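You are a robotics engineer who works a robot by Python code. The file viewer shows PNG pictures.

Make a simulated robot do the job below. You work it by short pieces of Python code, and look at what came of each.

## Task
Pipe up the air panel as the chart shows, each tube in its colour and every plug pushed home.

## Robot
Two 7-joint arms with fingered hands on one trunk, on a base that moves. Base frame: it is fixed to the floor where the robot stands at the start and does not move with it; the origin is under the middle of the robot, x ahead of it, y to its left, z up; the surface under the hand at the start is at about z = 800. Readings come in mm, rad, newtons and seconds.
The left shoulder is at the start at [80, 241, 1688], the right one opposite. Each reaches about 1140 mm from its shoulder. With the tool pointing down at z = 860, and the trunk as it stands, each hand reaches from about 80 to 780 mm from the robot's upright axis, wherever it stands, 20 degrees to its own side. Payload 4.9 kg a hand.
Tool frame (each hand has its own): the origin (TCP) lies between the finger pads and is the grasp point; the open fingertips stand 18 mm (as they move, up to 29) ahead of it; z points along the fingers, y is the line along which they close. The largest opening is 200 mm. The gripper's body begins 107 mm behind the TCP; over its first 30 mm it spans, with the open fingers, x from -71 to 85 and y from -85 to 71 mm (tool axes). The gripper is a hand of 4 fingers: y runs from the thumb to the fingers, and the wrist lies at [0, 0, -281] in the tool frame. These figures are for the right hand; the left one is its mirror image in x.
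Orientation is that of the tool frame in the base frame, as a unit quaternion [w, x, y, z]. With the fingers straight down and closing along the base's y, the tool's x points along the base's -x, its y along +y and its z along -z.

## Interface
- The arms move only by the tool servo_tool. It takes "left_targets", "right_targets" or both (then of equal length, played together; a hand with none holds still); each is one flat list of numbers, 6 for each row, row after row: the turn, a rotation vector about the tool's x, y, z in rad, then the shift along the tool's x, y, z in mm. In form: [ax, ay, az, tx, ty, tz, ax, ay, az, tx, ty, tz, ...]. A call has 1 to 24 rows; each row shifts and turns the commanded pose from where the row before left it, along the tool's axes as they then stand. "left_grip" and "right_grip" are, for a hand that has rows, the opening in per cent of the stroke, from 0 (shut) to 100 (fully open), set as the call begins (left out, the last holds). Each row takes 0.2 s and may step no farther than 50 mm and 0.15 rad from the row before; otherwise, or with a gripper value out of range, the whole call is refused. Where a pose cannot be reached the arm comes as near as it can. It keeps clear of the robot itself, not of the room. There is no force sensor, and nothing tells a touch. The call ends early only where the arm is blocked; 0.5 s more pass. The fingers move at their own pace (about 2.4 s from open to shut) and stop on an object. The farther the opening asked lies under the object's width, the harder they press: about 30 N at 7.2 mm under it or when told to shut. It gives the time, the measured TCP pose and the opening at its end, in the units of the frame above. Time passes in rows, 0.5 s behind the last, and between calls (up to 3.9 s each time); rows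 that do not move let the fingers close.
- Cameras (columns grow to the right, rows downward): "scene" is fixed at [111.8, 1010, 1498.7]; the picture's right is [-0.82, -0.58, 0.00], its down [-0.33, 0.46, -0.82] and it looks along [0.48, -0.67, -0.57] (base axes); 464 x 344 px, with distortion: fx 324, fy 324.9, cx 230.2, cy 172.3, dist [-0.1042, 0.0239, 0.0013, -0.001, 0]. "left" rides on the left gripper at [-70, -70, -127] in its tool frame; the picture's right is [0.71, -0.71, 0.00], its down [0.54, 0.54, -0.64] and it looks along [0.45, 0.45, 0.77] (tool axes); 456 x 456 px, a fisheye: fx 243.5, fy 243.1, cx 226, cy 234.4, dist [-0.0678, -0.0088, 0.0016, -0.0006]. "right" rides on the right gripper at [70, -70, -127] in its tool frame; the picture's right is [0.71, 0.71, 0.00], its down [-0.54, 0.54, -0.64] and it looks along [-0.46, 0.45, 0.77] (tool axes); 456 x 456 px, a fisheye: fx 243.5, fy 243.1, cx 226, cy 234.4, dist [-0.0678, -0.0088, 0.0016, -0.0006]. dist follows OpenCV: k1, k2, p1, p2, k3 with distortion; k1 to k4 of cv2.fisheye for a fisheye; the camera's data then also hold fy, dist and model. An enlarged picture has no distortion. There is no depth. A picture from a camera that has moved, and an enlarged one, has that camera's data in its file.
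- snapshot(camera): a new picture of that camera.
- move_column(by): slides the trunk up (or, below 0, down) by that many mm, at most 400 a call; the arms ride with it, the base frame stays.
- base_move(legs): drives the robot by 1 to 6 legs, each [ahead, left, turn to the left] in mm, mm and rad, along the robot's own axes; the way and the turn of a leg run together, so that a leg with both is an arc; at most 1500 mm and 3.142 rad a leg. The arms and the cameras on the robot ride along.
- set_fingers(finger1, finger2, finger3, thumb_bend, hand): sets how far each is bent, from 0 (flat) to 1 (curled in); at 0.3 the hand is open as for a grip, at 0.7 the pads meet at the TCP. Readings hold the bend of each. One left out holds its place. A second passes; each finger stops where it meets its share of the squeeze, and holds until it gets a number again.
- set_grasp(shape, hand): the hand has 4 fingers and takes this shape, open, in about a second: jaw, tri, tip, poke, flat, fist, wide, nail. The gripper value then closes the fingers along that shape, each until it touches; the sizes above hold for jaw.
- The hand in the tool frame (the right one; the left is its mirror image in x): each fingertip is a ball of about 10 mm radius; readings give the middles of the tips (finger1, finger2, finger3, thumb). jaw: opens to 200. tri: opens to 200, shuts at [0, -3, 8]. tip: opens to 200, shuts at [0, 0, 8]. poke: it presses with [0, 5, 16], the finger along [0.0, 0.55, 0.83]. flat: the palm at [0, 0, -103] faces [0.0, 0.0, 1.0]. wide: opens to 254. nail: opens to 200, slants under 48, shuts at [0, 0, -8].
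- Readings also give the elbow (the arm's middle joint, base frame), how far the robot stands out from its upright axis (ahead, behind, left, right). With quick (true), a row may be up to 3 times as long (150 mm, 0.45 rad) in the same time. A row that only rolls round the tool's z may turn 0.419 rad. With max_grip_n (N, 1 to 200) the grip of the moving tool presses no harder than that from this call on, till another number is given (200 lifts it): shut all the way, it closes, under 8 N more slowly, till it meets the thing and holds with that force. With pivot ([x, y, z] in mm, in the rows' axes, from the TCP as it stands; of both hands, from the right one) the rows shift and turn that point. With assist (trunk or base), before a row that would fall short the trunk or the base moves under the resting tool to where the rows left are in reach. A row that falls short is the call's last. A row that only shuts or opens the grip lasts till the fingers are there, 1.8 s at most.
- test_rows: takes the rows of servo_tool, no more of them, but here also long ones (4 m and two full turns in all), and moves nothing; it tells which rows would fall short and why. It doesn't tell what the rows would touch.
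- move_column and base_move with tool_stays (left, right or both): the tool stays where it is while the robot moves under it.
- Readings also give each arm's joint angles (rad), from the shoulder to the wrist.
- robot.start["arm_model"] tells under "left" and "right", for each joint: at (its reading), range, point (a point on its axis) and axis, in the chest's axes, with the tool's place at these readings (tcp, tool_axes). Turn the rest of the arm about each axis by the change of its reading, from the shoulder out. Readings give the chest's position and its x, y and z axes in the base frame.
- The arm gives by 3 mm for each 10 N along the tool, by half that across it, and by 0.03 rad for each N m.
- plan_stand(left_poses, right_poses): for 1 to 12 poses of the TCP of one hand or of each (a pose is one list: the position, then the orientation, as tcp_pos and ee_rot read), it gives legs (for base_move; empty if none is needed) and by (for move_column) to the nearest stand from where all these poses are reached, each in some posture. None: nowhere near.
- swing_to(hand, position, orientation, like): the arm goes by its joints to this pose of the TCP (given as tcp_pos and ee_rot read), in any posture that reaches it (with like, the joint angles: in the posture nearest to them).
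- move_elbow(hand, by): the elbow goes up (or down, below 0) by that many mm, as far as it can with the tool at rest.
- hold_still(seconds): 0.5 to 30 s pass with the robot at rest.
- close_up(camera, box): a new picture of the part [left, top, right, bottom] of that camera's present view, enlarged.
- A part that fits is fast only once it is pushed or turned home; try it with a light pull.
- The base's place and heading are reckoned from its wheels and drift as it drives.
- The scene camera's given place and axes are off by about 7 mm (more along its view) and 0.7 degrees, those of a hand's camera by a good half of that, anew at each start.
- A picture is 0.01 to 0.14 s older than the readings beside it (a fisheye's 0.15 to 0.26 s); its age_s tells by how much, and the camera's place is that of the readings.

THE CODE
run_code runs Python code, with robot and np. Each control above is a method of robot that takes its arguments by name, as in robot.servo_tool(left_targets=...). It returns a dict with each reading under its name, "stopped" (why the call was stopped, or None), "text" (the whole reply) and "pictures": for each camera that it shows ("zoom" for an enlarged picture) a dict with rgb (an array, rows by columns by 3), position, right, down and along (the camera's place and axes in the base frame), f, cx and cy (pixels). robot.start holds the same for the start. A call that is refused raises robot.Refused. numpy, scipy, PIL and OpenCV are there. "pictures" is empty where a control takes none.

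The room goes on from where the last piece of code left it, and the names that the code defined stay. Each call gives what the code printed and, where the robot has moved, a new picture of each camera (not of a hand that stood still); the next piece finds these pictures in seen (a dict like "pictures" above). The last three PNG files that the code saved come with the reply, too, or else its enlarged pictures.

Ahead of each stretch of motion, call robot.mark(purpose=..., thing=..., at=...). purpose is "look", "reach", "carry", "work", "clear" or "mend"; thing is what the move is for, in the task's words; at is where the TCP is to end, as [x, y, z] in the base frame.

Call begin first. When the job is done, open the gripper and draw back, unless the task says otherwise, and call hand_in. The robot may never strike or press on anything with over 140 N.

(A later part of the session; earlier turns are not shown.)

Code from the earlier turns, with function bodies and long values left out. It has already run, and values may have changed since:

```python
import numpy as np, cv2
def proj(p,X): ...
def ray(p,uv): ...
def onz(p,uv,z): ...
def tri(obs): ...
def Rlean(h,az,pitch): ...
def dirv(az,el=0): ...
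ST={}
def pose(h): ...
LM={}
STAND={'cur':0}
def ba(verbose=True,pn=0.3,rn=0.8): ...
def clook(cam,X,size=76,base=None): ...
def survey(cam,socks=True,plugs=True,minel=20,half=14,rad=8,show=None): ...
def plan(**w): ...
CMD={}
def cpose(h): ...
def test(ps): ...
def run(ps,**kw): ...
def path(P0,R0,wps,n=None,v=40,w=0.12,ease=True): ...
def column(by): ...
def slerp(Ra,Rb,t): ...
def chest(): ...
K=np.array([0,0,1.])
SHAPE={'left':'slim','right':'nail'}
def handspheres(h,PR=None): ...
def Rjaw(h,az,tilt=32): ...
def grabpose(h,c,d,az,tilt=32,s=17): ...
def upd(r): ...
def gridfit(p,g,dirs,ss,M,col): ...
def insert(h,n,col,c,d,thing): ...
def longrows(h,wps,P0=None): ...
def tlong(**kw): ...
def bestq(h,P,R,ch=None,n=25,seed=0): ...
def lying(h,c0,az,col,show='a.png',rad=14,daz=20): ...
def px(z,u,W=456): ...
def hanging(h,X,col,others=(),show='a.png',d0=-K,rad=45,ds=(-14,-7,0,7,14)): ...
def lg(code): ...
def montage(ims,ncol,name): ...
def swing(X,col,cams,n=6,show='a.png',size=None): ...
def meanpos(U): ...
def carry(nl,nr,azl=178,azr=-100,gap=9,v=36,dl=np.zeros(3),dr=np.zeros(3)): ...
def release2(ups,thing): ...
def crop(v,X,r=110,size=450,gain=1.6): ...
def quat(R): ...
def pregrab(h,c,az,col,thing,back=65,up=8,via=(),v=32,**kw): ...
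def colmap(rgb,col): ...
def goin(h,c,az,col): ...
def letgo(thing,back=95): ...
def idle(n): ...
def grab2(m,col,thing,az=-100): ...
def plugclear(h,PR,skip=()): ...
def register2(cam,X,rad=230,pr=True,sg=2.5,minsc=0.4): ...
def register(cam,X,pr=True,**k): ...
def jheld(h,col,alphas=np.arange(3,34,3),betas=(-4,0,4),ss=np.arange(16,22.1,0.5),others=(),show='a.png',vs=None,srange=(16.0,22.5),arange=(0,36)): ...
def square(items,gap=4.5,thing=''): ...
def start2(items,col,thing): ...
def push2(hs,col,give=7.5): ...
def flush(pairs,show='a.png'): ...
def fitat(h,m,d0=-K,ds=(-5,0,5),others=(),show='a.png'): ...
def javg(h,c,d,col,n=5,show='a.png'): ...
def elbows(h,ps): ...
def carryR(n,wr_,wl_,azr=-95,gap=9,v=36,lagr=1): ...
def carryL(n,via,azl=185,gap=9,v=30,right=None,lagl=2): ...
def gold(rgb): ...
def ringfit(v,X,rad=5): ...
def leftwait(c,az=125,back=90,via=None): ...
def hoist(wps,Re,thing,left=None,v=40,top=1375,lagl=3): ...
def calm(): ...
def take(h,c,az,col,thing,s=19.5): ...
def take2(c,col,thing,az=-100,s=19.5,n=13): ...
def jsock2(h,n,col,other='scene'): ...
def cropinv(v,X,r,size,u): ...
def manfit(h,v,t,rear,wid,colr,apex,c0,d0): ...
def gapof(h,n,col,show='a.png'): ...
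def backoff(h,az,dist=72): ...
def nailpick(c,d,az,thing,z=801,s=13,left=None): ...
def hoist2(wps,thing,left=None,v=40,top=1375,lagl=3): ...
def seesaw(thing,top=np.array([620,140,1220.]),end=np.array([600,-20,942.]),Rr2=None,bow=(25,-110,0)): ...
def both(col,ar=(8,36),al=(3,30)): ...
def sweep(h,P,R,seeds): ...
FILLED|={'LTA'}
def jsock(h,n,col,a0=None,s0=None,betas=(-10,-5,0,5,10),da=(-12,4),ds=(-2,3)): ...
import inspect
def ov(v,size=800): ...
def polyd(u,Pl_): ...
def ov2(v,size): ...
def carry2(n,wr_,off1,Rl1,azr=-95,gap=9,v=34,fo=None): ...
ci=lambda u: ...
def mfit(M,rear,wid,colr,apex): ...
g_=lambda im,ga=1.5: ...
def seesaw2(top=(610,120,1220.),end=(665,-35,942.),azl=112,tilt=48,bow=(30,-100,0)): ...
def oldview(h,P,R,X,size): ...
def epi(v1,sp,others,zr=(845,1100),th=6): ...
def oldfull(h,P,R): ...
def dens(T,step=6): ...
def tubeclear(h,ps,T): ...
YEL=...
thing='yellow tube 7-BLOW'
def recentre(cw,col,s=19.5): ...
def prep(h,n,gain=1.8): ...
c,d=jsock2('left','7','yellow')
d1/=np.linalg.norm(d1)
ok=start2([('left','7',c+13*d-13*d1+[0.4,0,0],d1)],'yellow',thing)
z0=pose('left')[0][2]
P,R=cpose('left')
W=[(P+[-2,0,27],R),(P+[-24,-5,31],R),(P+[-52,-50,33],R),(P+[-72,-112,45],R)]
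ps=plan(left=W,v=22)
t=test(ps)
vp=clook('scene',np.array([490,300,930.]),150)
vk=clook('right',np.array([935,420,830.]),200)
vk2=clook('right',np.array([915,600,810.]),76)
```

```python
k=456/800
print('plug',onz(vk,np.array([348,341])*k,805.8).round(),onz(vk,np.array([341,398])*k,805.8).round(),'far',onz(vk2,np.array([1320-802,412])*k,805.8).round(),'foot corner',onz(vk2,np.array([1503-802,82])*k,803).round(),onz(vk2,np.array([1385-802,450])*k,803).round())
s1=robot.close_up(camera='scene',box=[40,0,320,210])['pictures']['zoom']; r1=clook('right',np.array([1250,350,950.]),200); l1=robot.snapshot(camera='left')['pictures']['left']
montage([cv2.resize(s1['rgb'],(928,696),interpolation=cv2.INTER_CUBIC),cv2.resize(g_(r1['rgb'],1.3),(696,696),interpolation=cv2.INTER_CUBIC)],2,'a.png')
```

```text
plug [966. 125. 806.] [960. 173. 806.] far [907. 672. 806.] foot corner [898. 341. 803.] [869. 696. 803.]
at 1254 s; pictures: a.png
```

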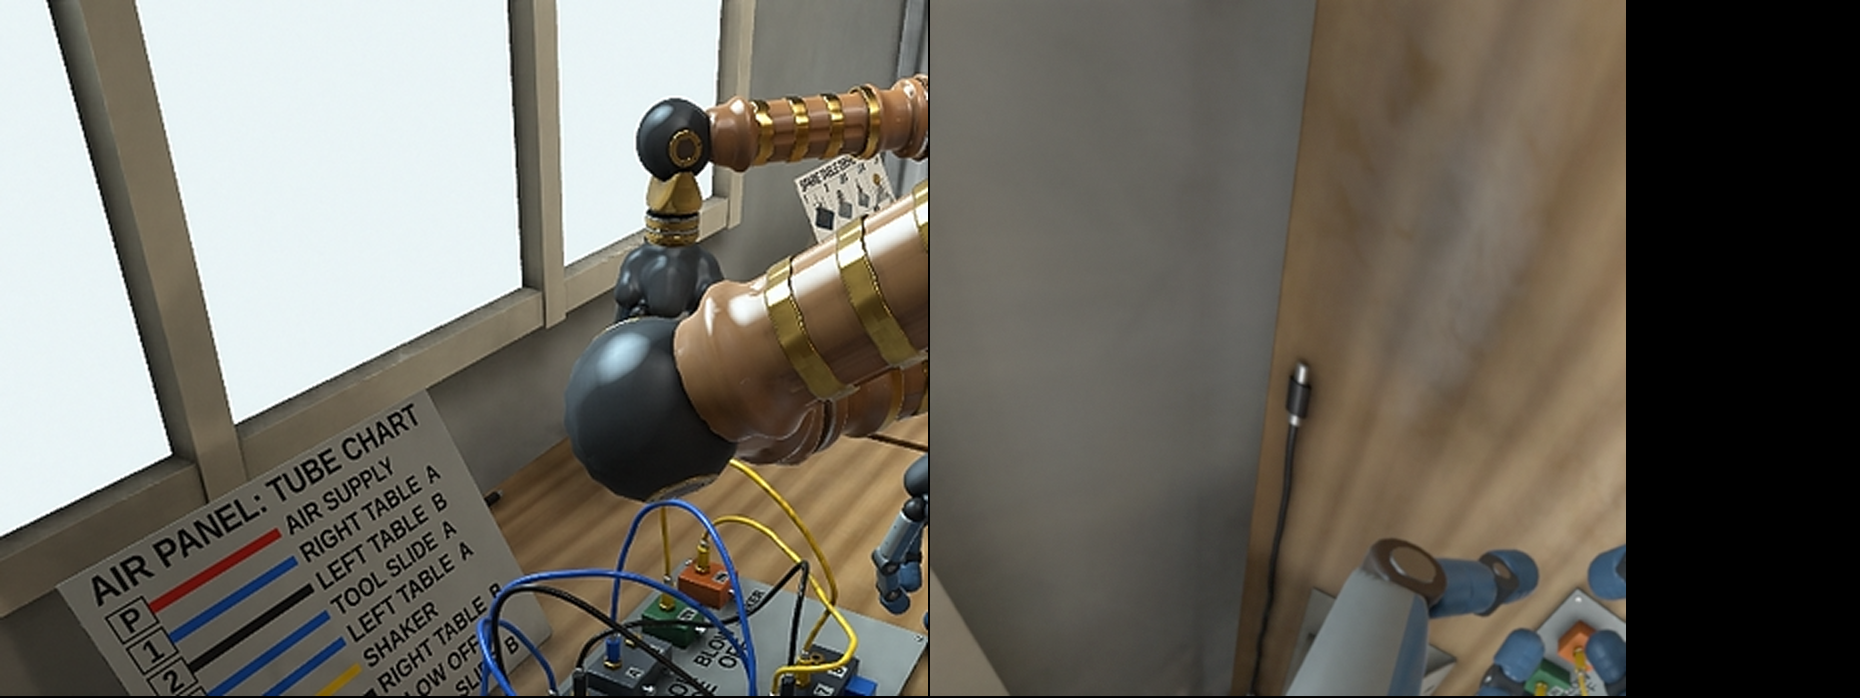

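```python
n1=np.cross(ray(s1,np.array([15,612])/2),ray(s1,np.array([545,327])/2)); n1/=np.linalg.norm(n1)
for u in[(0,535),(95,688),(108,687),(122,705)]:
    w=ray(vk,np.array(u)*k); o=vk['position']; t=((s1['position']-o)@n1)/(w@n1); print((o+t*w).round())
# shoulder reach after a turn of the base
for th in(35,40,45,50,55):
    a=np.radians(th); S=np.array([-10.5+73*np.cos(a)+242*np.sin(a),188+73*np.sin(a)-242*np.cos(a),1490]); print(th,S.round(),[int(np.linalg.norm(S-[0,0,dz]-[962,151,1082])) for dz in(0,60,120,180)])
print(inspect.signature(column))
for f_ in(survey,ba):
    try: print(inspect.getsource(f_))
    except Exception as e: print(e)
print(type(STAND), STAND if len(str(STAND))<600 else str(STAND)[:600])
```

```text
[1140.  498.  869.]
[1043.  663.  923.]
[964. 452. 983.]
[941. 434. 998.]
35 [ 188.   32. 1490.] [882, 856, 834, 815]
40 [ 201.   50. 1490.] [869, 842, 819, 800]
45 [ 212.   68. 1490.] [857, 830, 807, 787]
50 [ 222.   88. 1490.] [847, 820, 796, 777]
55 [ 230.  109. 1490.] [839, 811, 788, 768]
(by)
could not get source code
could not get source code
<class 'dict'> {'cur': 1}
at 1254 s; pictures: none, as the robot has not moved
```

```python
def bear(v,u): w=ray(v,np.array(u,float)); return v['position'],w
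def cross2(a,b):
    t=np.linalg.solve(np.array([a[1][:2],-b[1][:2]]).T,(b[0]-a[0])[:2]); return (a[0]+t[0]*a[1]).round(),(b[0]+t[1]*b[1]).round()
for us,ur in[((235,425),(108,687)),((197,460),(122,705)),((563,322),(108,687)),((548,327),(122,705))]:
    print(cross2(bear(s1,np.array(us)/2),bear(vk,np.array(ur)*k)))
l2=clook('left',np.array([1200,500,1050.]),200); l3=clook('left',np.array([1200,-200,1050.]),200)
montage([g_(l2['rgb']),g_(l3['rgb']),g_(robot.snapshot(camera='right')['pictures']['right']['rgb'])],3,'a.png')
```

```text
(array([ 976.,  487., 1044.]), array([976., 487., 972.]))
(array([ 973.,  538., 1027.]), array([973., 538., 969.]))
(array([ 850.,  116., 1065.]), array([ 850.,  116., 1085.]))
(array([ 852.,  140., 1066.]), array([ 852.,  140., 1081.]))
at 1254 s; pictures: a.png
```

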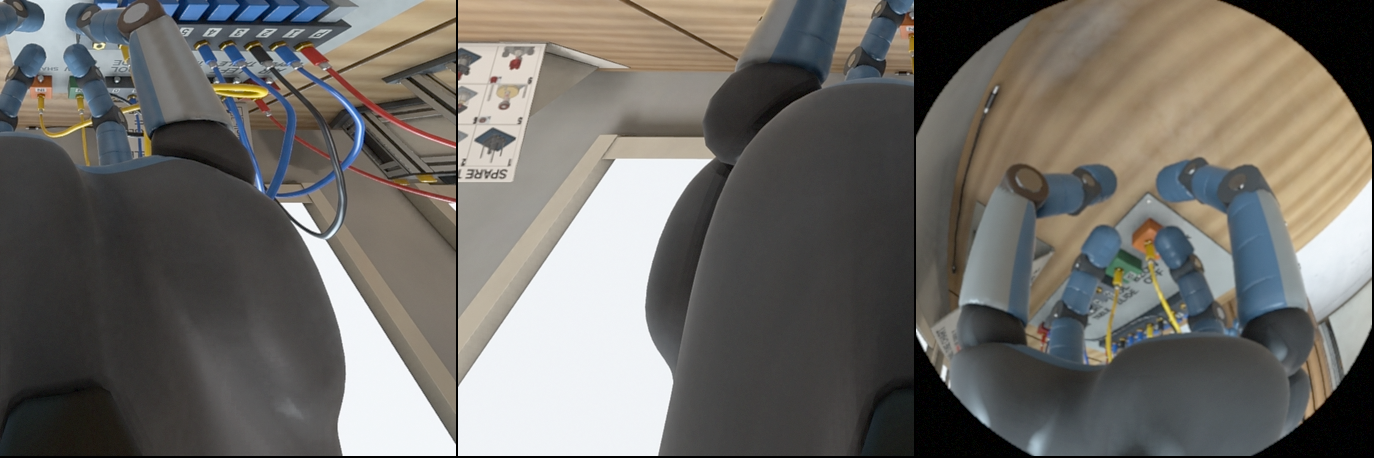

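```python
X3,e=tri([(s1,np.array([735,228])/2),(l3,np.array([612-458.,135]))]); print(X3.round(),e)
sA=clook('scene',X3+[0,0,30],50); lA=clook('left',X3+[0,0,30],76)
sB=clook('scene',np.array([975,500,1020.]),70); rB=clook('right',np.array([975,500,1000.]),76)
montage([cv2.resize(g_(sA['rgb'],1.2),(928,696),interpolation=cv2.INTER_CUBIC),cv2.resize(g_(lA['rgb'],1.3),(696,696),interpolation=cv2.INTER_CUBIC)],2,'a.png')
montage([cv2.resize(g_(sB['rgb'],1.4),(928,696),interpolation=cv2.INTER_CUBIC),cv2.resize(g_(rB['rgb'],1.3),(696,696),interpolation=cv2.INTER_CUBIC)],2,'b.png')
```

```text
[1052. -636.  972.] [2.52, 2.52]
at 1254 s; pictures: a.png, b.png
```

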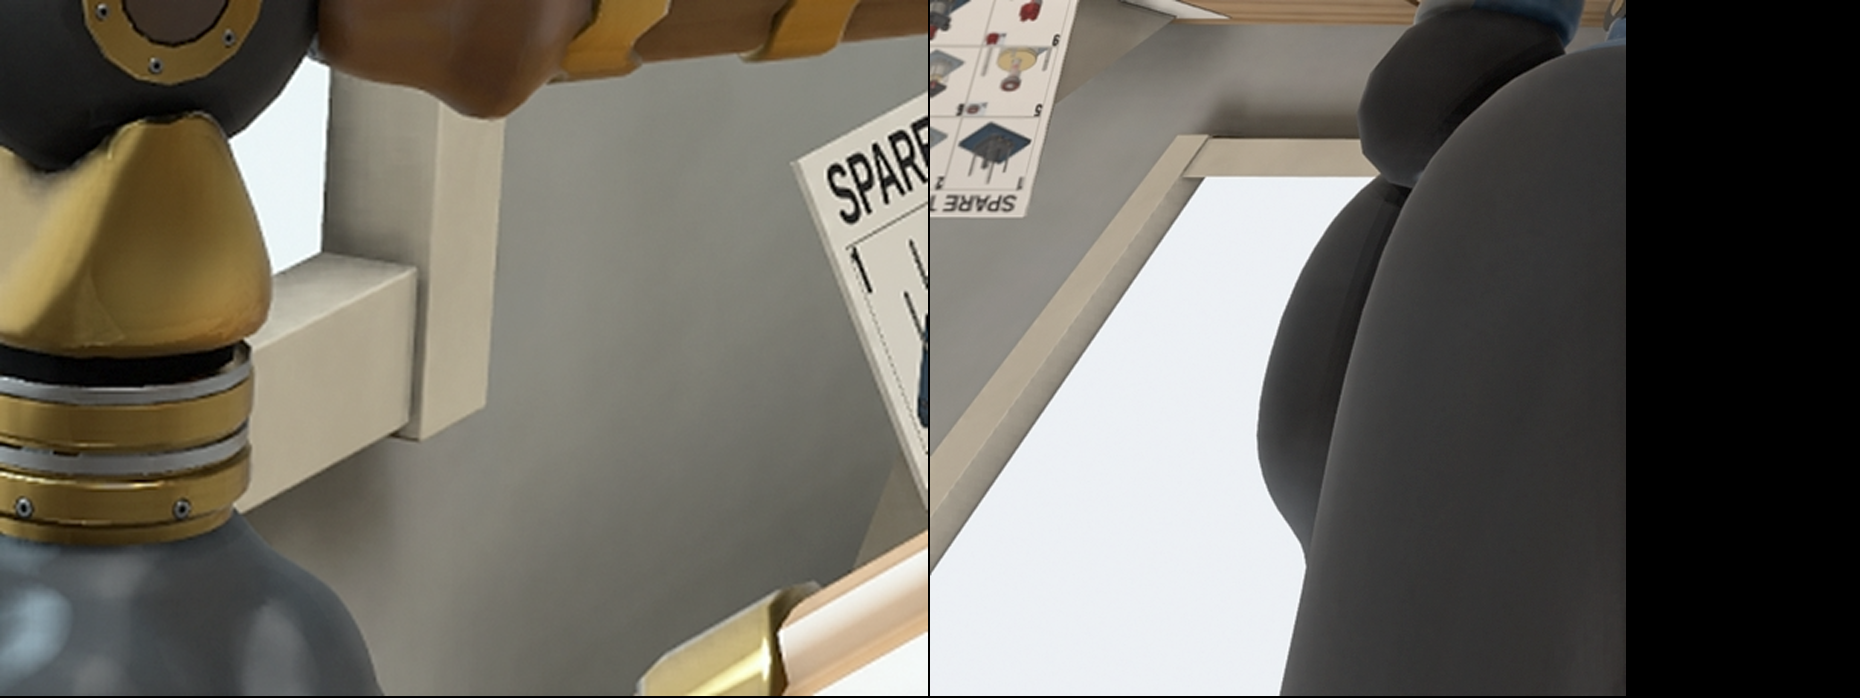

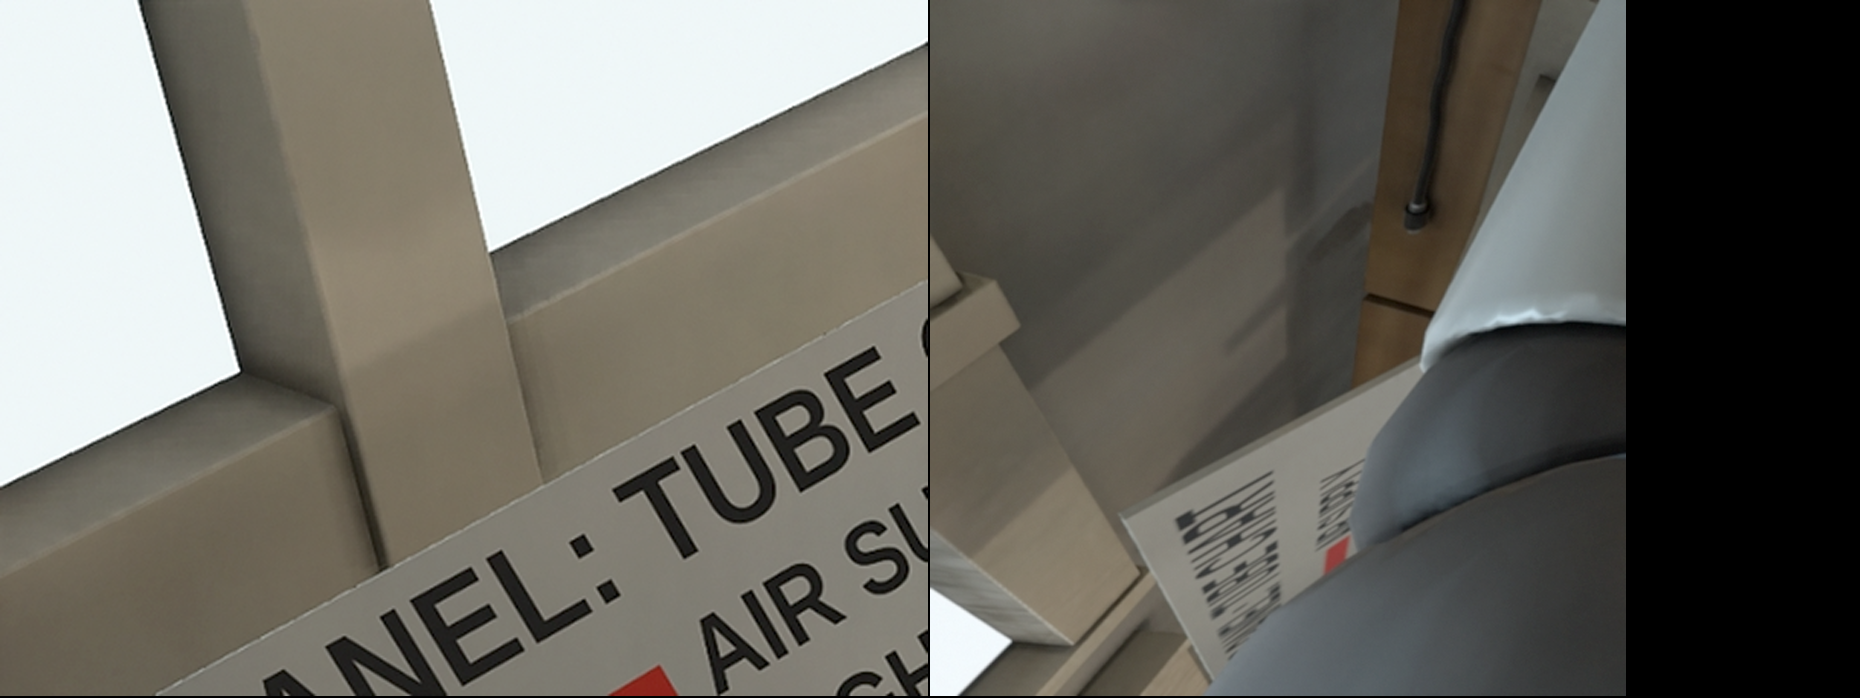

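```python
kk=456/696
for us,ul in[((420,440),(1208,135)),((485,404),(1178,135)),((322,252),(1202,178))]:
    print(tri([(sA,np.array(us)/2),(lA,(np.array(ul)-[930,0])*kk)]))
for us,ur in[((507,320),(995,280)),((340,400),(1020,323))]:
    print(cross2(bear(sB,np.array(us)/2),bear(rB,(np.array(ur)-[930,0])*kk)))
print('floor line',[onz(rB,(np.array(u)-[930,0])*kk,0).round() for u in[(1290,30),(1285,240),(1288,400)]])
```

```text
(array([1073.44548535, -647.11108311,  972.37956109]), [0.93, 0.93])
(array([1077.26275275, -694.6791703 ,  972.79474075]), [1.16, 1.16])
(array([1112.44635498, -646.14931238, 1026.63692602]), [0.51, 0.51])
(array([ 977.,  487., 1026.]), array([977., 487., 970.]))
(array([ 974.,  538., 1025.]), array([974., 538., 968.]))
floor line [array([1497., 1752.,    0.]), array([1421., 2722.,    0.]), array([1295., 4071.,    0.])]
at 1254 s; pictures: none, as the robot has not moved
```

```python
thing='black tube 8-TSB'
robot.mark(purpose='reach',thing=thing,at=[874,153,820])
pre={h:pose(h) for h in('left','right')}
r_=robot.base_move(legs=[[0,0,0.47]],tool_stays='both'); upd(r_); print(r_['stopped'],ST['robot x, y, heading'],chest())
for h in pre: print(h,(pose(h)[0]-pre[h][0]).round(1),cpose(h)[0].round(1),ST[h+'_joint angles'],ST[h+'_elbow'])
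print(ST['chest axes'],ST['chest position'])
```

```text
None [-13.7, 194.2, 0.474] [  -4.1  189.2 1488.9]
left [ 0.9  1.3 -0.8] [353.7 165.3 914.7] [-0.014, 1.018, -1.948, 2.009, 0.709, -1.56, 1.011] [300.2, 571.5, 1241.7]
right [1.4 3.2 0. ] [ 740.   60. 1000.] [1.306, 1.134, -1.67, 1.785, 1.122, -1.569, -2.159] [471.0, -257.6, 1299.0]
[[0.8893, 0.4573, -0.0037], [-0.4573, 0.8893, 0.0026], [0.0045, -0.0006, 1.0]] [-4.1, 189.2, 1488.9]
at 1258 s; pictures: scene, right
```

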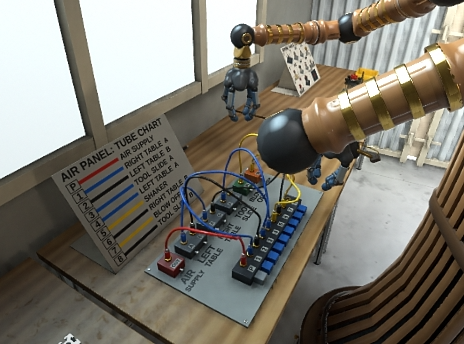

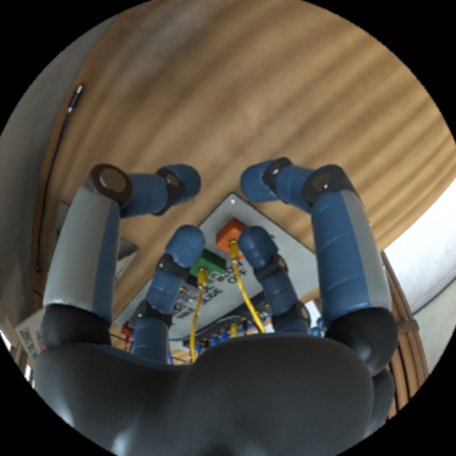

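```python
from scipy.spatial.transform import Rotation as Rot
for h in('left','right'): print(h,(pose(h)[0]-cpose(h)[0]).round(1),(Rot.from_matrix(pose(h)[1]@cpose(h)[1].T).as_rotvec()*1000).round())
c3,d3=lying('right',[964,138,806],-83,'black')
Rb=Rlean('right',-86,0)
ps=plan(right=[(np.array([820,125,930.]),Rb),(np.array([876,160,860.]),Rb),(np.array([876,160,819.]),Rb),(np.array([780,160,819.]),Rb)],v=30); print(test(ps))
```

```text
left [-1.8  3.3 -0.5] [ 4. -1. 10.]
right [-0.5  3.2 -4.1] [ 3.  3. 12.]
plug [962.9 140.7 805.8] (-83.1, 0.2) 1.83 (130, 130, 0.06)
every row is in reach
at 1258 s; pictures: scene, a.png
```

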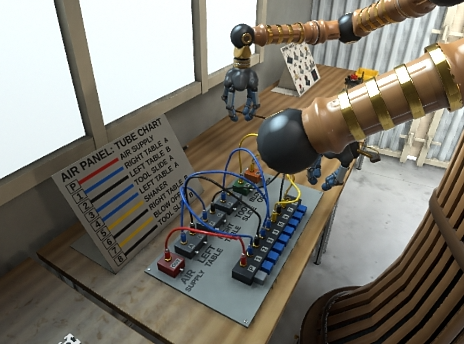

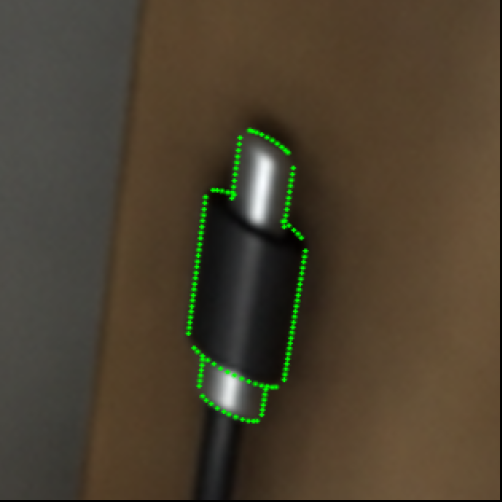

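```python
upd(robot.set_grasp(shape='nail',hand='right')); SHAPE['right']='nail'; F=np.array(ST['right_fingertips']); print(F)
Rb=Rlean('right',-83,0); out=dirv(7); Tt=c3-36*d3+19.5*out; G=Tt-Rb@F[3]; G[2]=850; print(G.round(1))
ps=plan(right=[(np.array([815,122,925.]),slerp(cpose('right')[1],Rb,0.7)),(G+[0,-3,3],Rb)],v=30); t=test(ps); print(t); assert t.startswith('every')
run(ps,right_grip=100)
p_,R_=pose('right'); F=np.array(ST['right_fingertips']); th=p_+R_@F[3]; print('thumb',th.round(1),F)
v=clook('right',th-[10,0,20],150); c3,d3=lying('right',c3,-83,'black',show='b.png'); print((th-(c3-36*d3)).round(1))
im=v['rgb'].copy(); u=proj(v,th); cv2.circle(im,(int(u[0]),int(u[1])),2,(255,0,0),-1)
montage([cv2.resize(g_(im,1.3),(696,696),interpolation=cv2.INTER_CUBIC),cv2.resize(g_(clook('scene',np.array([900,200,900.]),90)['rgb'],1.3),(928,696),interpolation=cv2.INTER_CUBIC)],2,'a.png')
```

```text
[[ 143.9    0.1   -9.8]
 [   0.4  108.9    8.8]
 [-140.6    0.3   -8.6]
 [  -0.4 -107.5    9.4]]
[871.3 165.4 850. ]
every row is in reach
right at [869.6 166.2 847.2] err [-1.7  3.8 -5.8] [ 1.  1. 12.] q [0.791, 1.054, -1.592, 0.99, 1.136, -1.276, -2.534] t 1261.4
thumb [978.8 181.3 839.1] [[ 144.5   -0.4  -11.3]
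 [   0.2  109.     8.8]
 [-146.2   -0.4  -13.2]
 [  -0.3 -110.2    8. ]]
plug [961.7 140.  805.8] (-83.4, -0.1) 1.29 (113, 127, 0.08)
[21.1  5.6 33.2]
at 1261 s; pictures: scene, right, b.png, a.png
```

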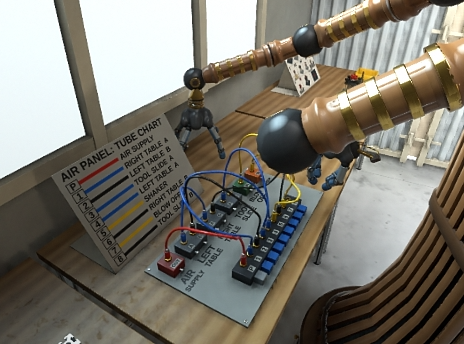

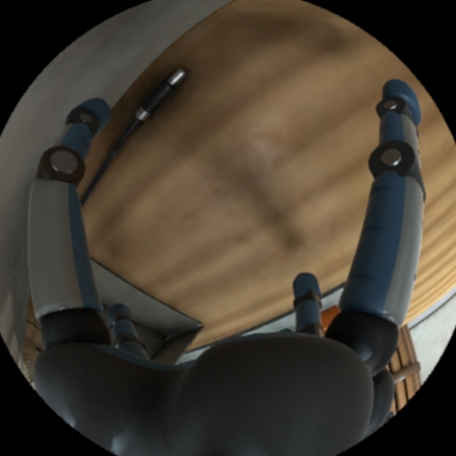

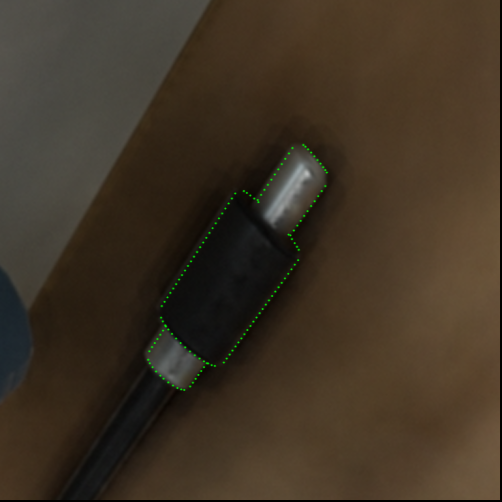

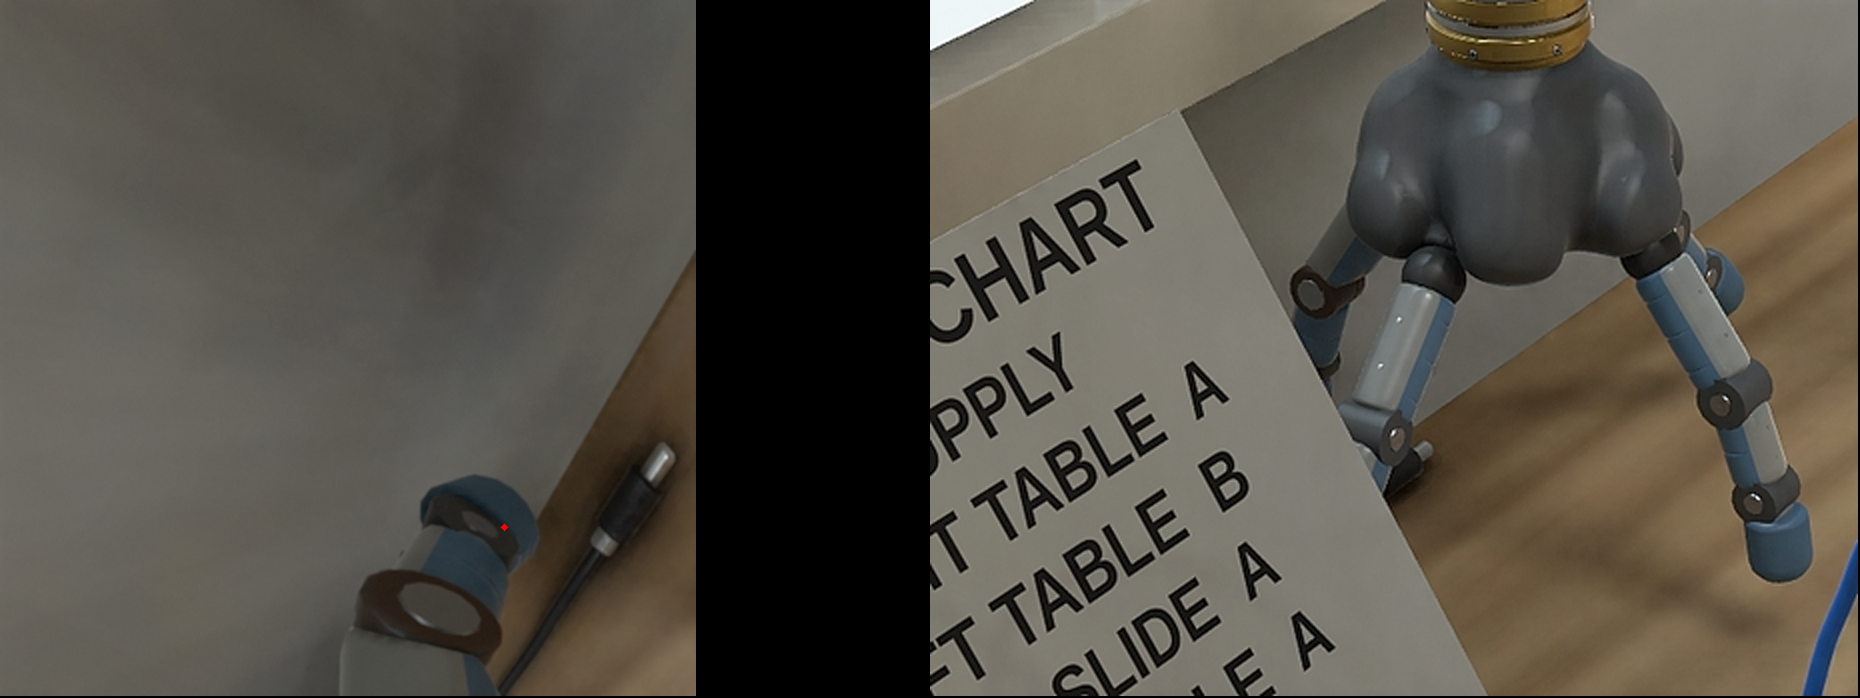

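```python
P,R=cpose('right'); P1=P+[-1.5,-3,-28.5]; P2=P1-104*out+[0,0,-1]
robot.mark(purpose='work',thing=thing,at=P2.tolist())
p1=plan(right=[(P1,R)],n=3); p2_=path(P1,R,[(P2,R)],n=8)
ps={'right':(np.vstack([p1['right'][0],p2_[0][1:]]),np.array([R]*12))}; t=test(ps); print(t); assert t.startswith('every'); run(ps)
p_,R_=pose('right'); th=p_+R_@np.array(ST['right_fingertips'][3]); print('thumb',th.round(1))
v=clook('right',th-[15,30,0],200)
montage([cv2.resize(g_(v['rgb'],1.3),(696,696),interpolation=cv2.INTER_CUBIC),cv2.resize(g_(clook('scene',np.array([850,200,860.]),90)['rgb'],1.3),(928,696),interpolation=cv2.INTER_CUBIC)],2,'a.png')
```

```text
every row is in reach
right at [768.8 151.1 824.5] err [2.2 4.4 1. ] [-1. 11. 12.] q [1.03, 0.969, -1.73, 1.363, 1.002, -1.326, -2.346] t 1264.1
thumb [877.9 166.2 815.3]
at 1265 s; pictures: scene, right, a.png
```

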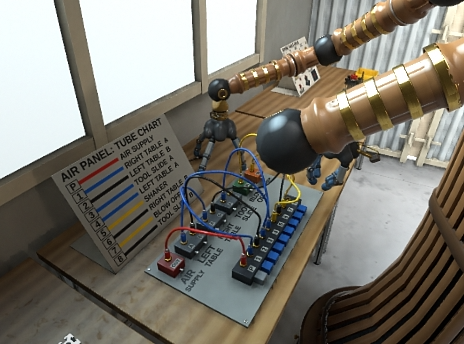

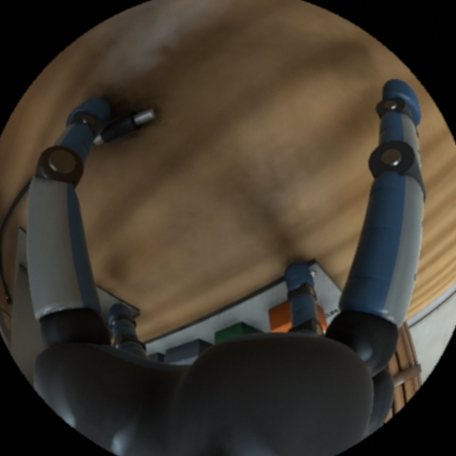

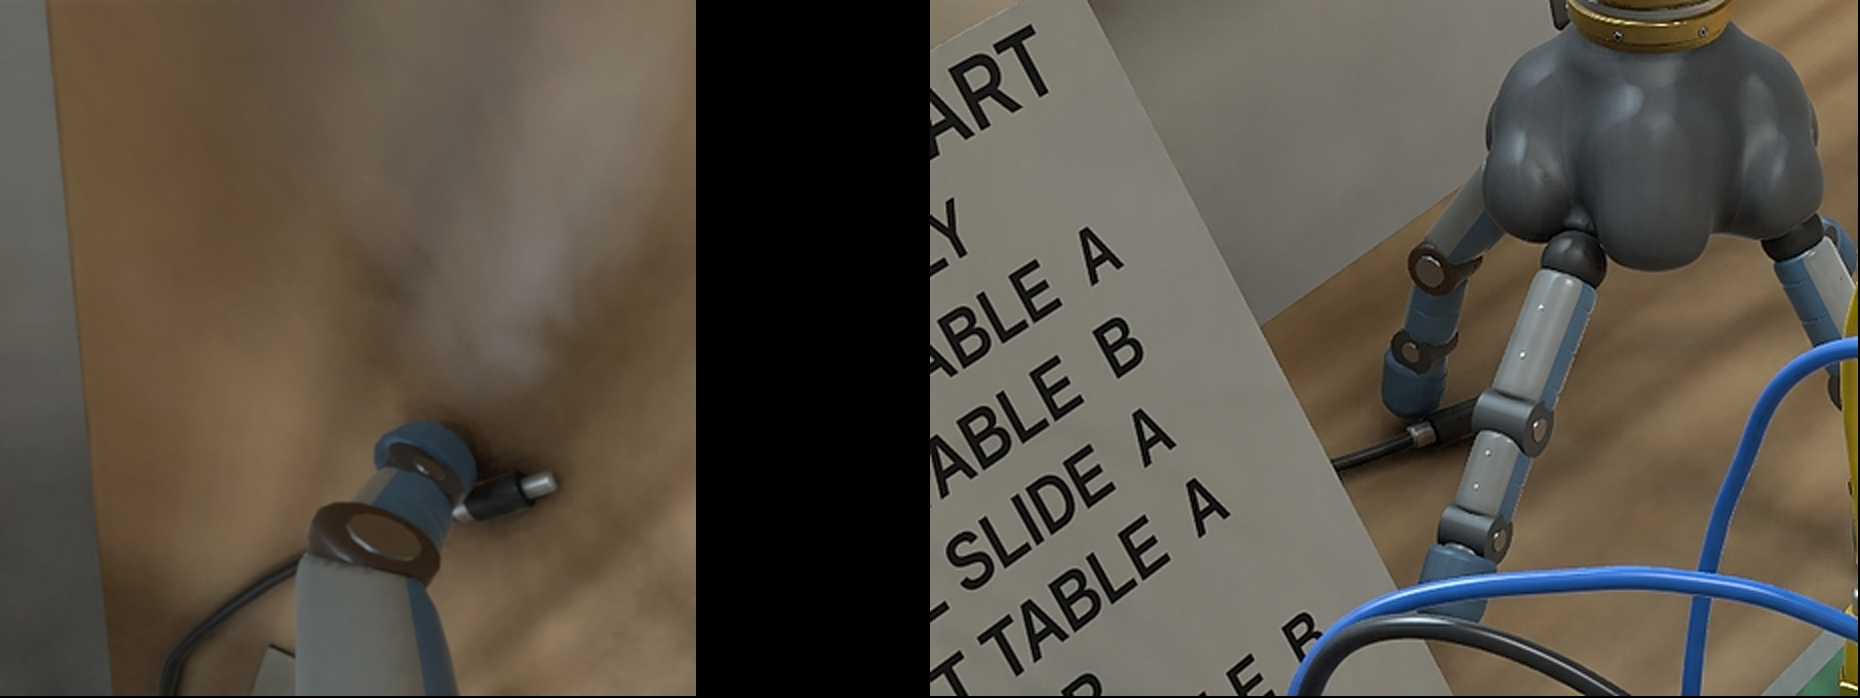

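```python
vf=robot.snapshot(camera='right')['pictures']['right']; a=onz(vf,np.array([136.,121]),805.8); b=onz(vf,np.array([100.,139]),805.8); print(a.round(),b.round(),np.degrees(np.arctan2(*(a-b)[1::-1])))
c3,d3=lying('right',a,np.degrees(np.arctan2(*(a-b)[1::-1])),'black')
print('tube',[onz(v,np.array(u)*456/696,802).round() for u in[(295,568),(220,605),(178,650),(168,690)]],'foot',onz(v,np.array([267,646])*456/696,803).round())
```

```text
[861. 152. 806.] [872. 181. 806.] -111.28985255675039
plug [858.3 150.3 805.8] (-113.3, 0.1) 1.34 (108, 112, 0.1)
tube [array([907., 274., 802.]), array([924., 332., 802.]), array([933., 394., 802.]), array([930., 449., 802.])] foot [900. 346. 803.]
at 1265 s; pictures: a.png
```

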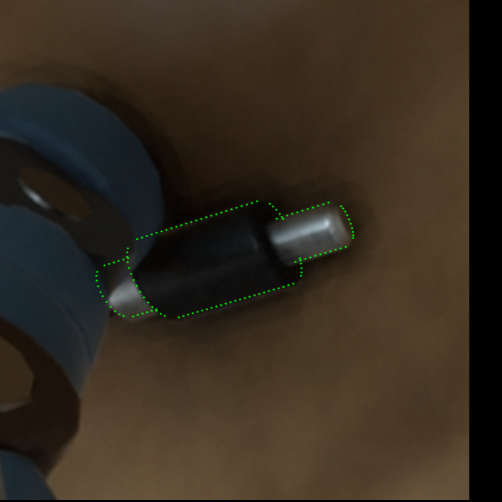

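```python
P,R=cpose('right'); Rp=Rlean('right',-120,0); g=c3-13*d3
robot.mark(purpose='reach',thing=thing,at=[float(g[0]),float(g[1]),801])
ps=plan(right=[(P+[6,0,30],R),(np.array([820,150,875.]),slerp(R,Rp,0.6)),(np.array([g[0],g[1]-3,868.]),Rp)],n=10); t=test(ps); print(t); assert t.startswith('every')
p1={'right':(ps['right'][0],ps['right'][1])}
run(ps,right_grip=13); print(ST['right_fingertips'])
c3,d3=lying('right',c3,-113,'black')
```

```text
every row is in reach
right at [861.  166.5 862.9] err [-2.4  7.3 -5.1] [ 1.  5. 12.] q [0.831, 1.005, -1.497, 1.07, 1.038, -1.367, -1.88] t 1267.0
[[142.4, 0.6, -10.4], [-0.2, 29.8, -7.6], [-146.2, -0.4, -13.2], [0.5, -40.5, 2.5]]
plug [872.3 143.7 805.8] (-105.3, 0.1) 1.34 (101, 105, 0.08)
at 1268 s; pictures: scene, right, a.png
```

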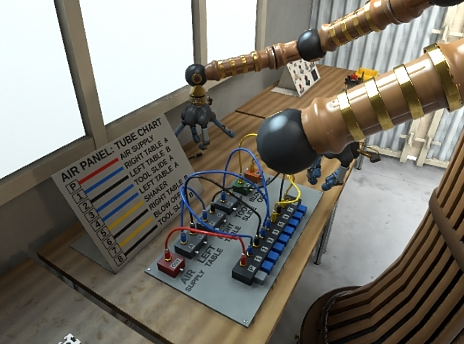

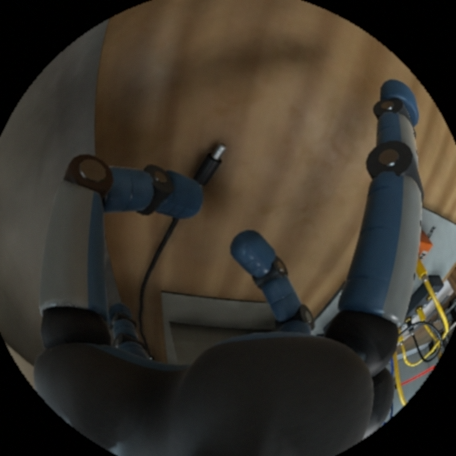

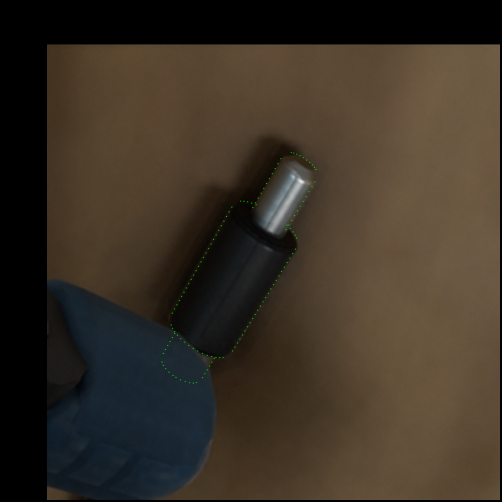

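```python
print(type(CMD['right']),len(CMD['right']))
def rebase(h,e,rv):
    p_,R_=pose(h); new=(p_-np.array(e,float),Rot.from_rotvec(-np.array(rv)/1000.).as_matrix()@R_)
    CMD[h]=type(CMD[h])(new); print(h,cpose(h)[0].round(1))
rebase('right',(-2,1.5,-4.5),(1,4,4))
nailpick(c3,d3,-113,thing)
```

```text
<class 'tuple'> 2
right [863.  165.  867.4]
right at [875.8 153.9 800.9] err [-1.2 -1.5 -2.4] [2. 1. 3.] q [0.731, 0.983, -1.504, 0.82, 1.079, -1.222, -2.112] t 1269.3
right at [875.7 154.  800.7] err [-1.3 -1.4 -2.5] [2. 1. 3.] q [0.731, 0.983, -1.504, 0.82, 1.079, -1.222, -2.112] t 1270.0
[[146.3, 0.1, -13.7], [0.5, 16.4, -9.3], [-145.1, -0.4, -12.4], [-0.4, -15.5, -9.1]] 14.4
right at [873.8 155.  831.2] err [-3.2 -0.4 -4. ] [1. 3. 3.] q [0.78, 1.002, -1.504, 0.93, 1.063, -1.286, -2.065] t 1271.9
[[120.2, 0.1, 4.2], [0.5, 15.4, -9.1], [-123.2, -0.4, 3.7], [0.0, -15.8, -8.9]] 12.2
at 1273 s; pictures: scene, right, a.png
```

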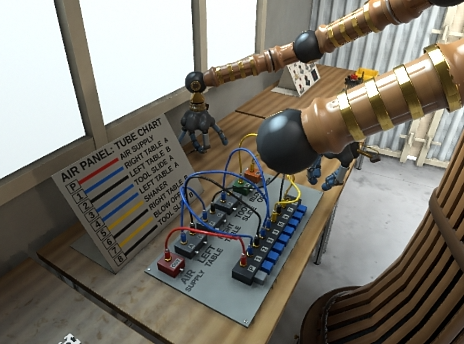

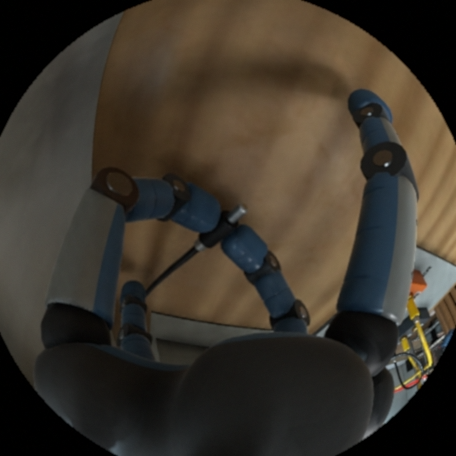

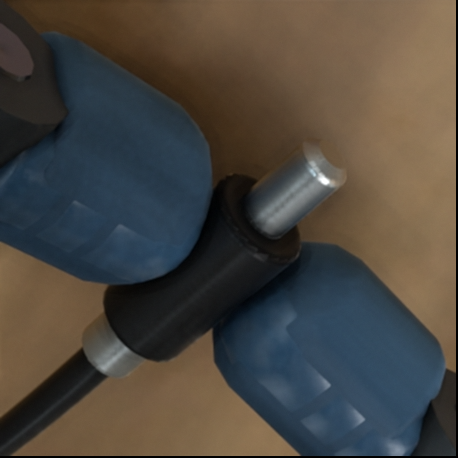

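```python
WR=[(np.array([900,50,868.]),Rlean('right',-110,-2)),(np.array([912,-110,915.]),Rlean('right',-112,-4)),(np.array([885,-205,965.]),Rlean('right',-135,-6))]
ps=plan(right=WR,v=32,wr=0.14); t=test(ps); print(len(ps['right'][0])-1,t)
def sill(ps,h='right'):
    out=[]
    for P_,R_ in zip(*ps[h]):
        S=handspheres(h,(P_,R_)); x0=977+(487-S[:,1])*0.085; gap=np.where(S[:,2]+S[:,3]>965,x0,x0+39)-S[:,0]-S[:,3]; out.append(int(gap.min()))
    return out
print(sill(ps))
```

```text
14 every row is in reach
[56, 52, 47, 42, 39, 38, 37, 36, 37, 38, 40, 44, 44, 45, 46]
at 1273 s; pictures: scene
```

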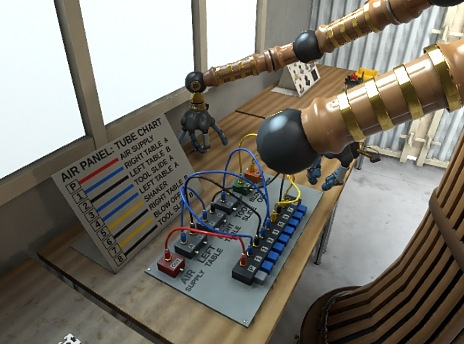

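```python
robot.mark(purpose='carry',thing=thing,at=[690,5,1375]); run(ps,right_grip=0,max_grip_n=10); print(ST['right_fingertips'],ST['right_gripper_width'])
montage([clook('right',pose('right')[0],110)['rgb'],cv2.resize(g_(clook('scene',np.array([880,100,860.]),120)['rgb'],1.3),(928,696),interpolation=cv2.INTER_CUBIC)],2,'a.png')
```

```text
right at [ 884.  -205.   960.4] err [-1.  -0.  -4.6] [-1. -1.  8.] q [1.243, 1.162, -1.468, 1.009, 1.114, -1.524, -2.112] t 1276.0
[[115.9, -0.6, 5.8], [0.1, 14.2, -8.3], [-115.5, -0.2, 6.0], [-0.3, -14.3, -9.1]] 10.6
at 1277 s; pictures: scene, right, a.png
```

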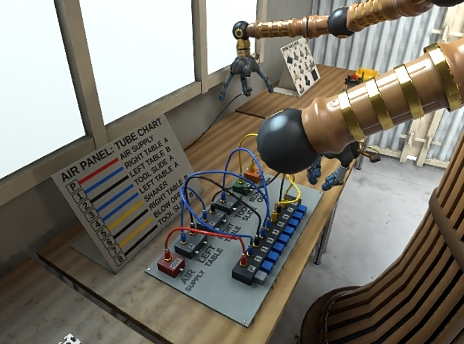

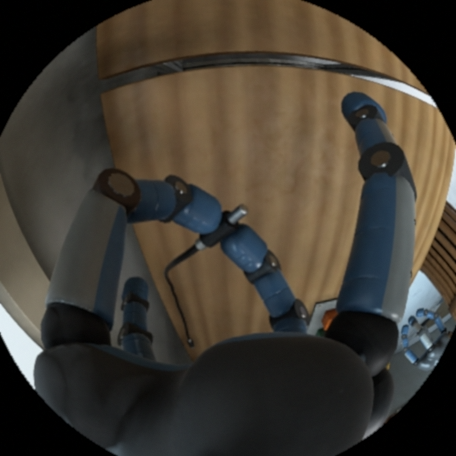

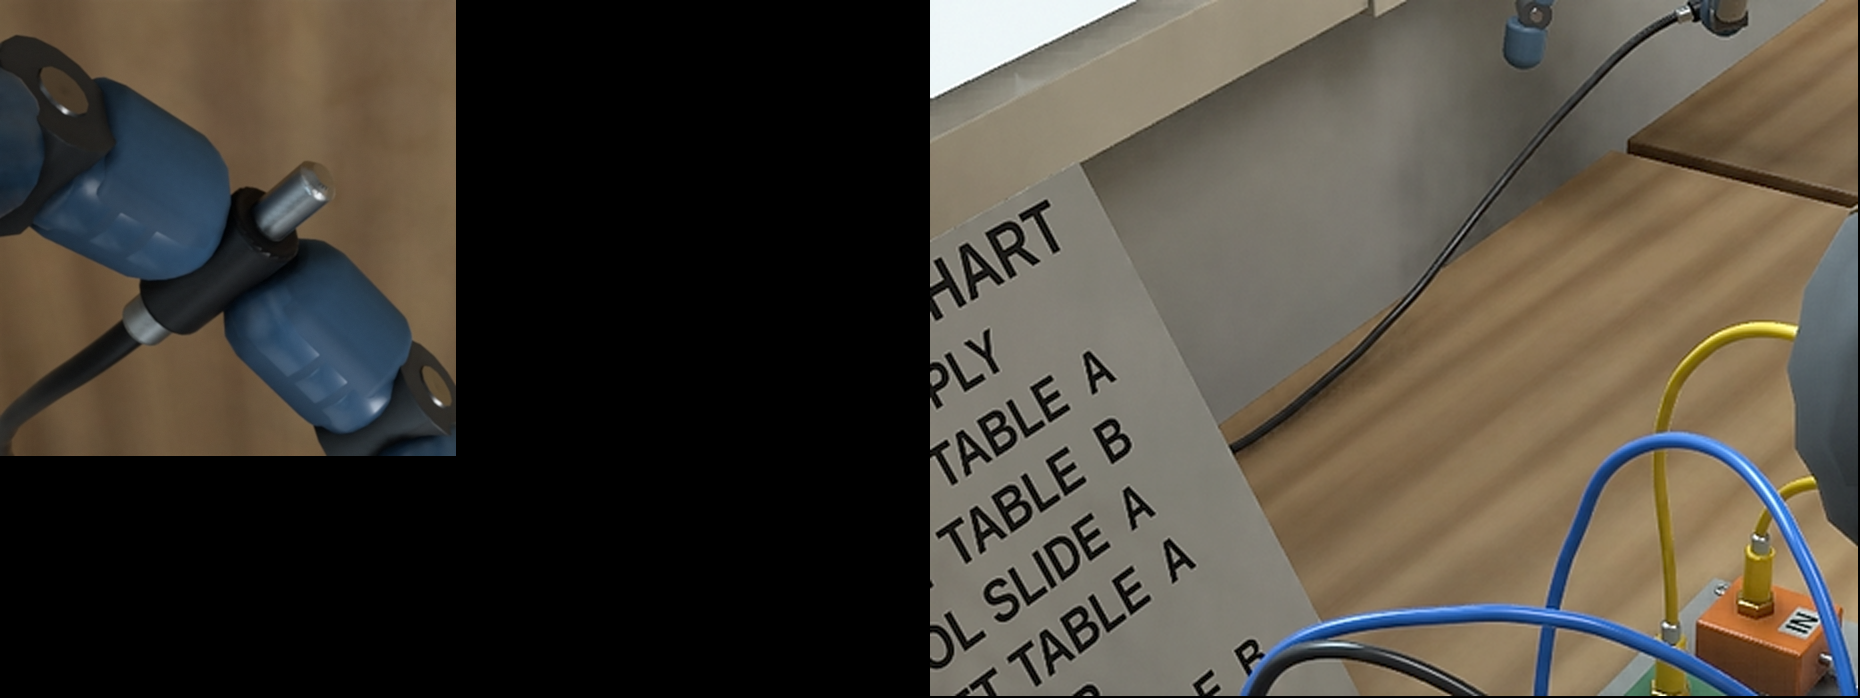

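```python
ps=plan(right=[(np.array([810,-205,990.]),Rlean('right',-158,-8)),(np.array([735,-175,1020.]),Rlean('right',-185,-12))],v=34,wr=0.14); t=test(ps); print(len(ps['right'][0])-1,t); assert t.startswith('every')
run(ps); print(ST['right_gripper_width'])
pre={h:(pose(h)[0]-cpose(h)[0],Rot.from_matrix(pose(h)[1]@cpose(h)[1].T).as_rotvec()*1000,pose(h)[0]) for h in('left','right')}
r_=robot.base_move(legs=[[0,0,-ST['robot x, y, heading'][2]]],tool_stays='both'); upd(r_); print(r_['stopped'],ST['robot x, y, heading'],chest(),ST['right_gripper_width'])
for h in pre: print(h,'before',pre[h][0].round(1),pre[h][1].round(),'after',(pose(h)[0]-cpose(h)[0]).round(1),(Rot.from_matrix(pose(h)[1]@cpose(h)[1].T).as_rotvec()*1000).round(),ST[h+'_joint angles'],ST[h+'_elbow'])
```

```text
8 every row is in reach
right at [ 735.7 -176.9 1016.3] err [ 0.7 -1.9 -3.7] [-3. -1.  3.] q [1.546, 1.122, -1.513, 1.539, 1.222, -1.789, -1.03] t 1278.7
10.6
None [-13.1, 189.7, 0.002] [  -4.8  186.7 1491.2] 10.6
left before [-1.9  3.2 -0.4] [ 4. -1. 10.] after [-2.3  2.8 -0.3] [4. 0. 4.] [0.426, 1.016, -2.126, 2.211, 0.625, -1.637, 1.285] [420.3, 551.2, 1235.9]
right before [ 0.7 -1.9 -3.7] [-3. -1.  3.] after [ 0.4 -3.1 -3.8] [ 3.  1. -4.] [0.77, 1.168, -1.433, 1.199, 1.244, -1.728, -1.07] [392.3, -308.9, 1324.4]
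at 1284 s; pictures: scene, right
```

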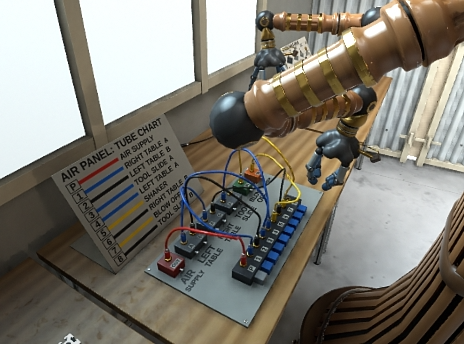

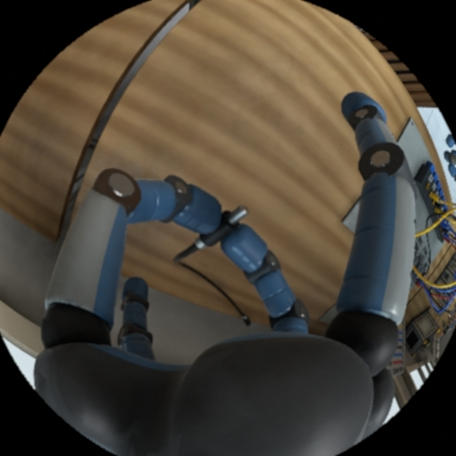

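```python
rebase('right',(0.5,-1,-3.8),(1,1,3)); rebase('left',(-2.3,1.5,-0.2),(0,0,0))
t=register('left',LM['8'])
WR=[(np.array([715,-105,1150.]),Rlean('right',-230,-34)),(np.array([690,5,1305.]),Rlean('right',85,-62))]
G,Rg,e=grabpose('left',np.array([690,-22,858.]),-K,152,s=20)
WL=[(np.array([400,105,925.]),Rjaw('left',174,18)),(np.array([500,55,915.]),Rjaw('left',158,28)),(G+85*e+[0,0,12],Rg)]
pl_=plan(left=WL,v=34); print(len(pl_['left'][0]),tubeclear('left',pl_,YEL))
vf=robot.snapshot(camera='right')['pictures']['right']; print('far plug',onz(vf,np.array([247.,321]),805.8).round())
montage([cv2.resize(clook('scene',np.array([500,230,950.]),150)['rgb'],(928,696),interpolation=cv2.INTER_CUBIC),cv2.resize(clook('right',np.array([510,230,950.]),120)['rgb'],(696,696),interpolation=cv2.INTER_CUBIC)],2,'a.png')
```

```text
right [ 734.9 -177.1 1020. ]
left [353.7 166.6 914.6]
reg left [0.5 2.6 1.9] sd [1.8 0.8 1.6] [('8', 0.63, 0.0)]
12 [31, 39, 54, 64, 67, 68, 67, 62, 61, 62, 61, 61]
far plug [982. 130. 806.]
at 1291 s; pictures: a.png
```

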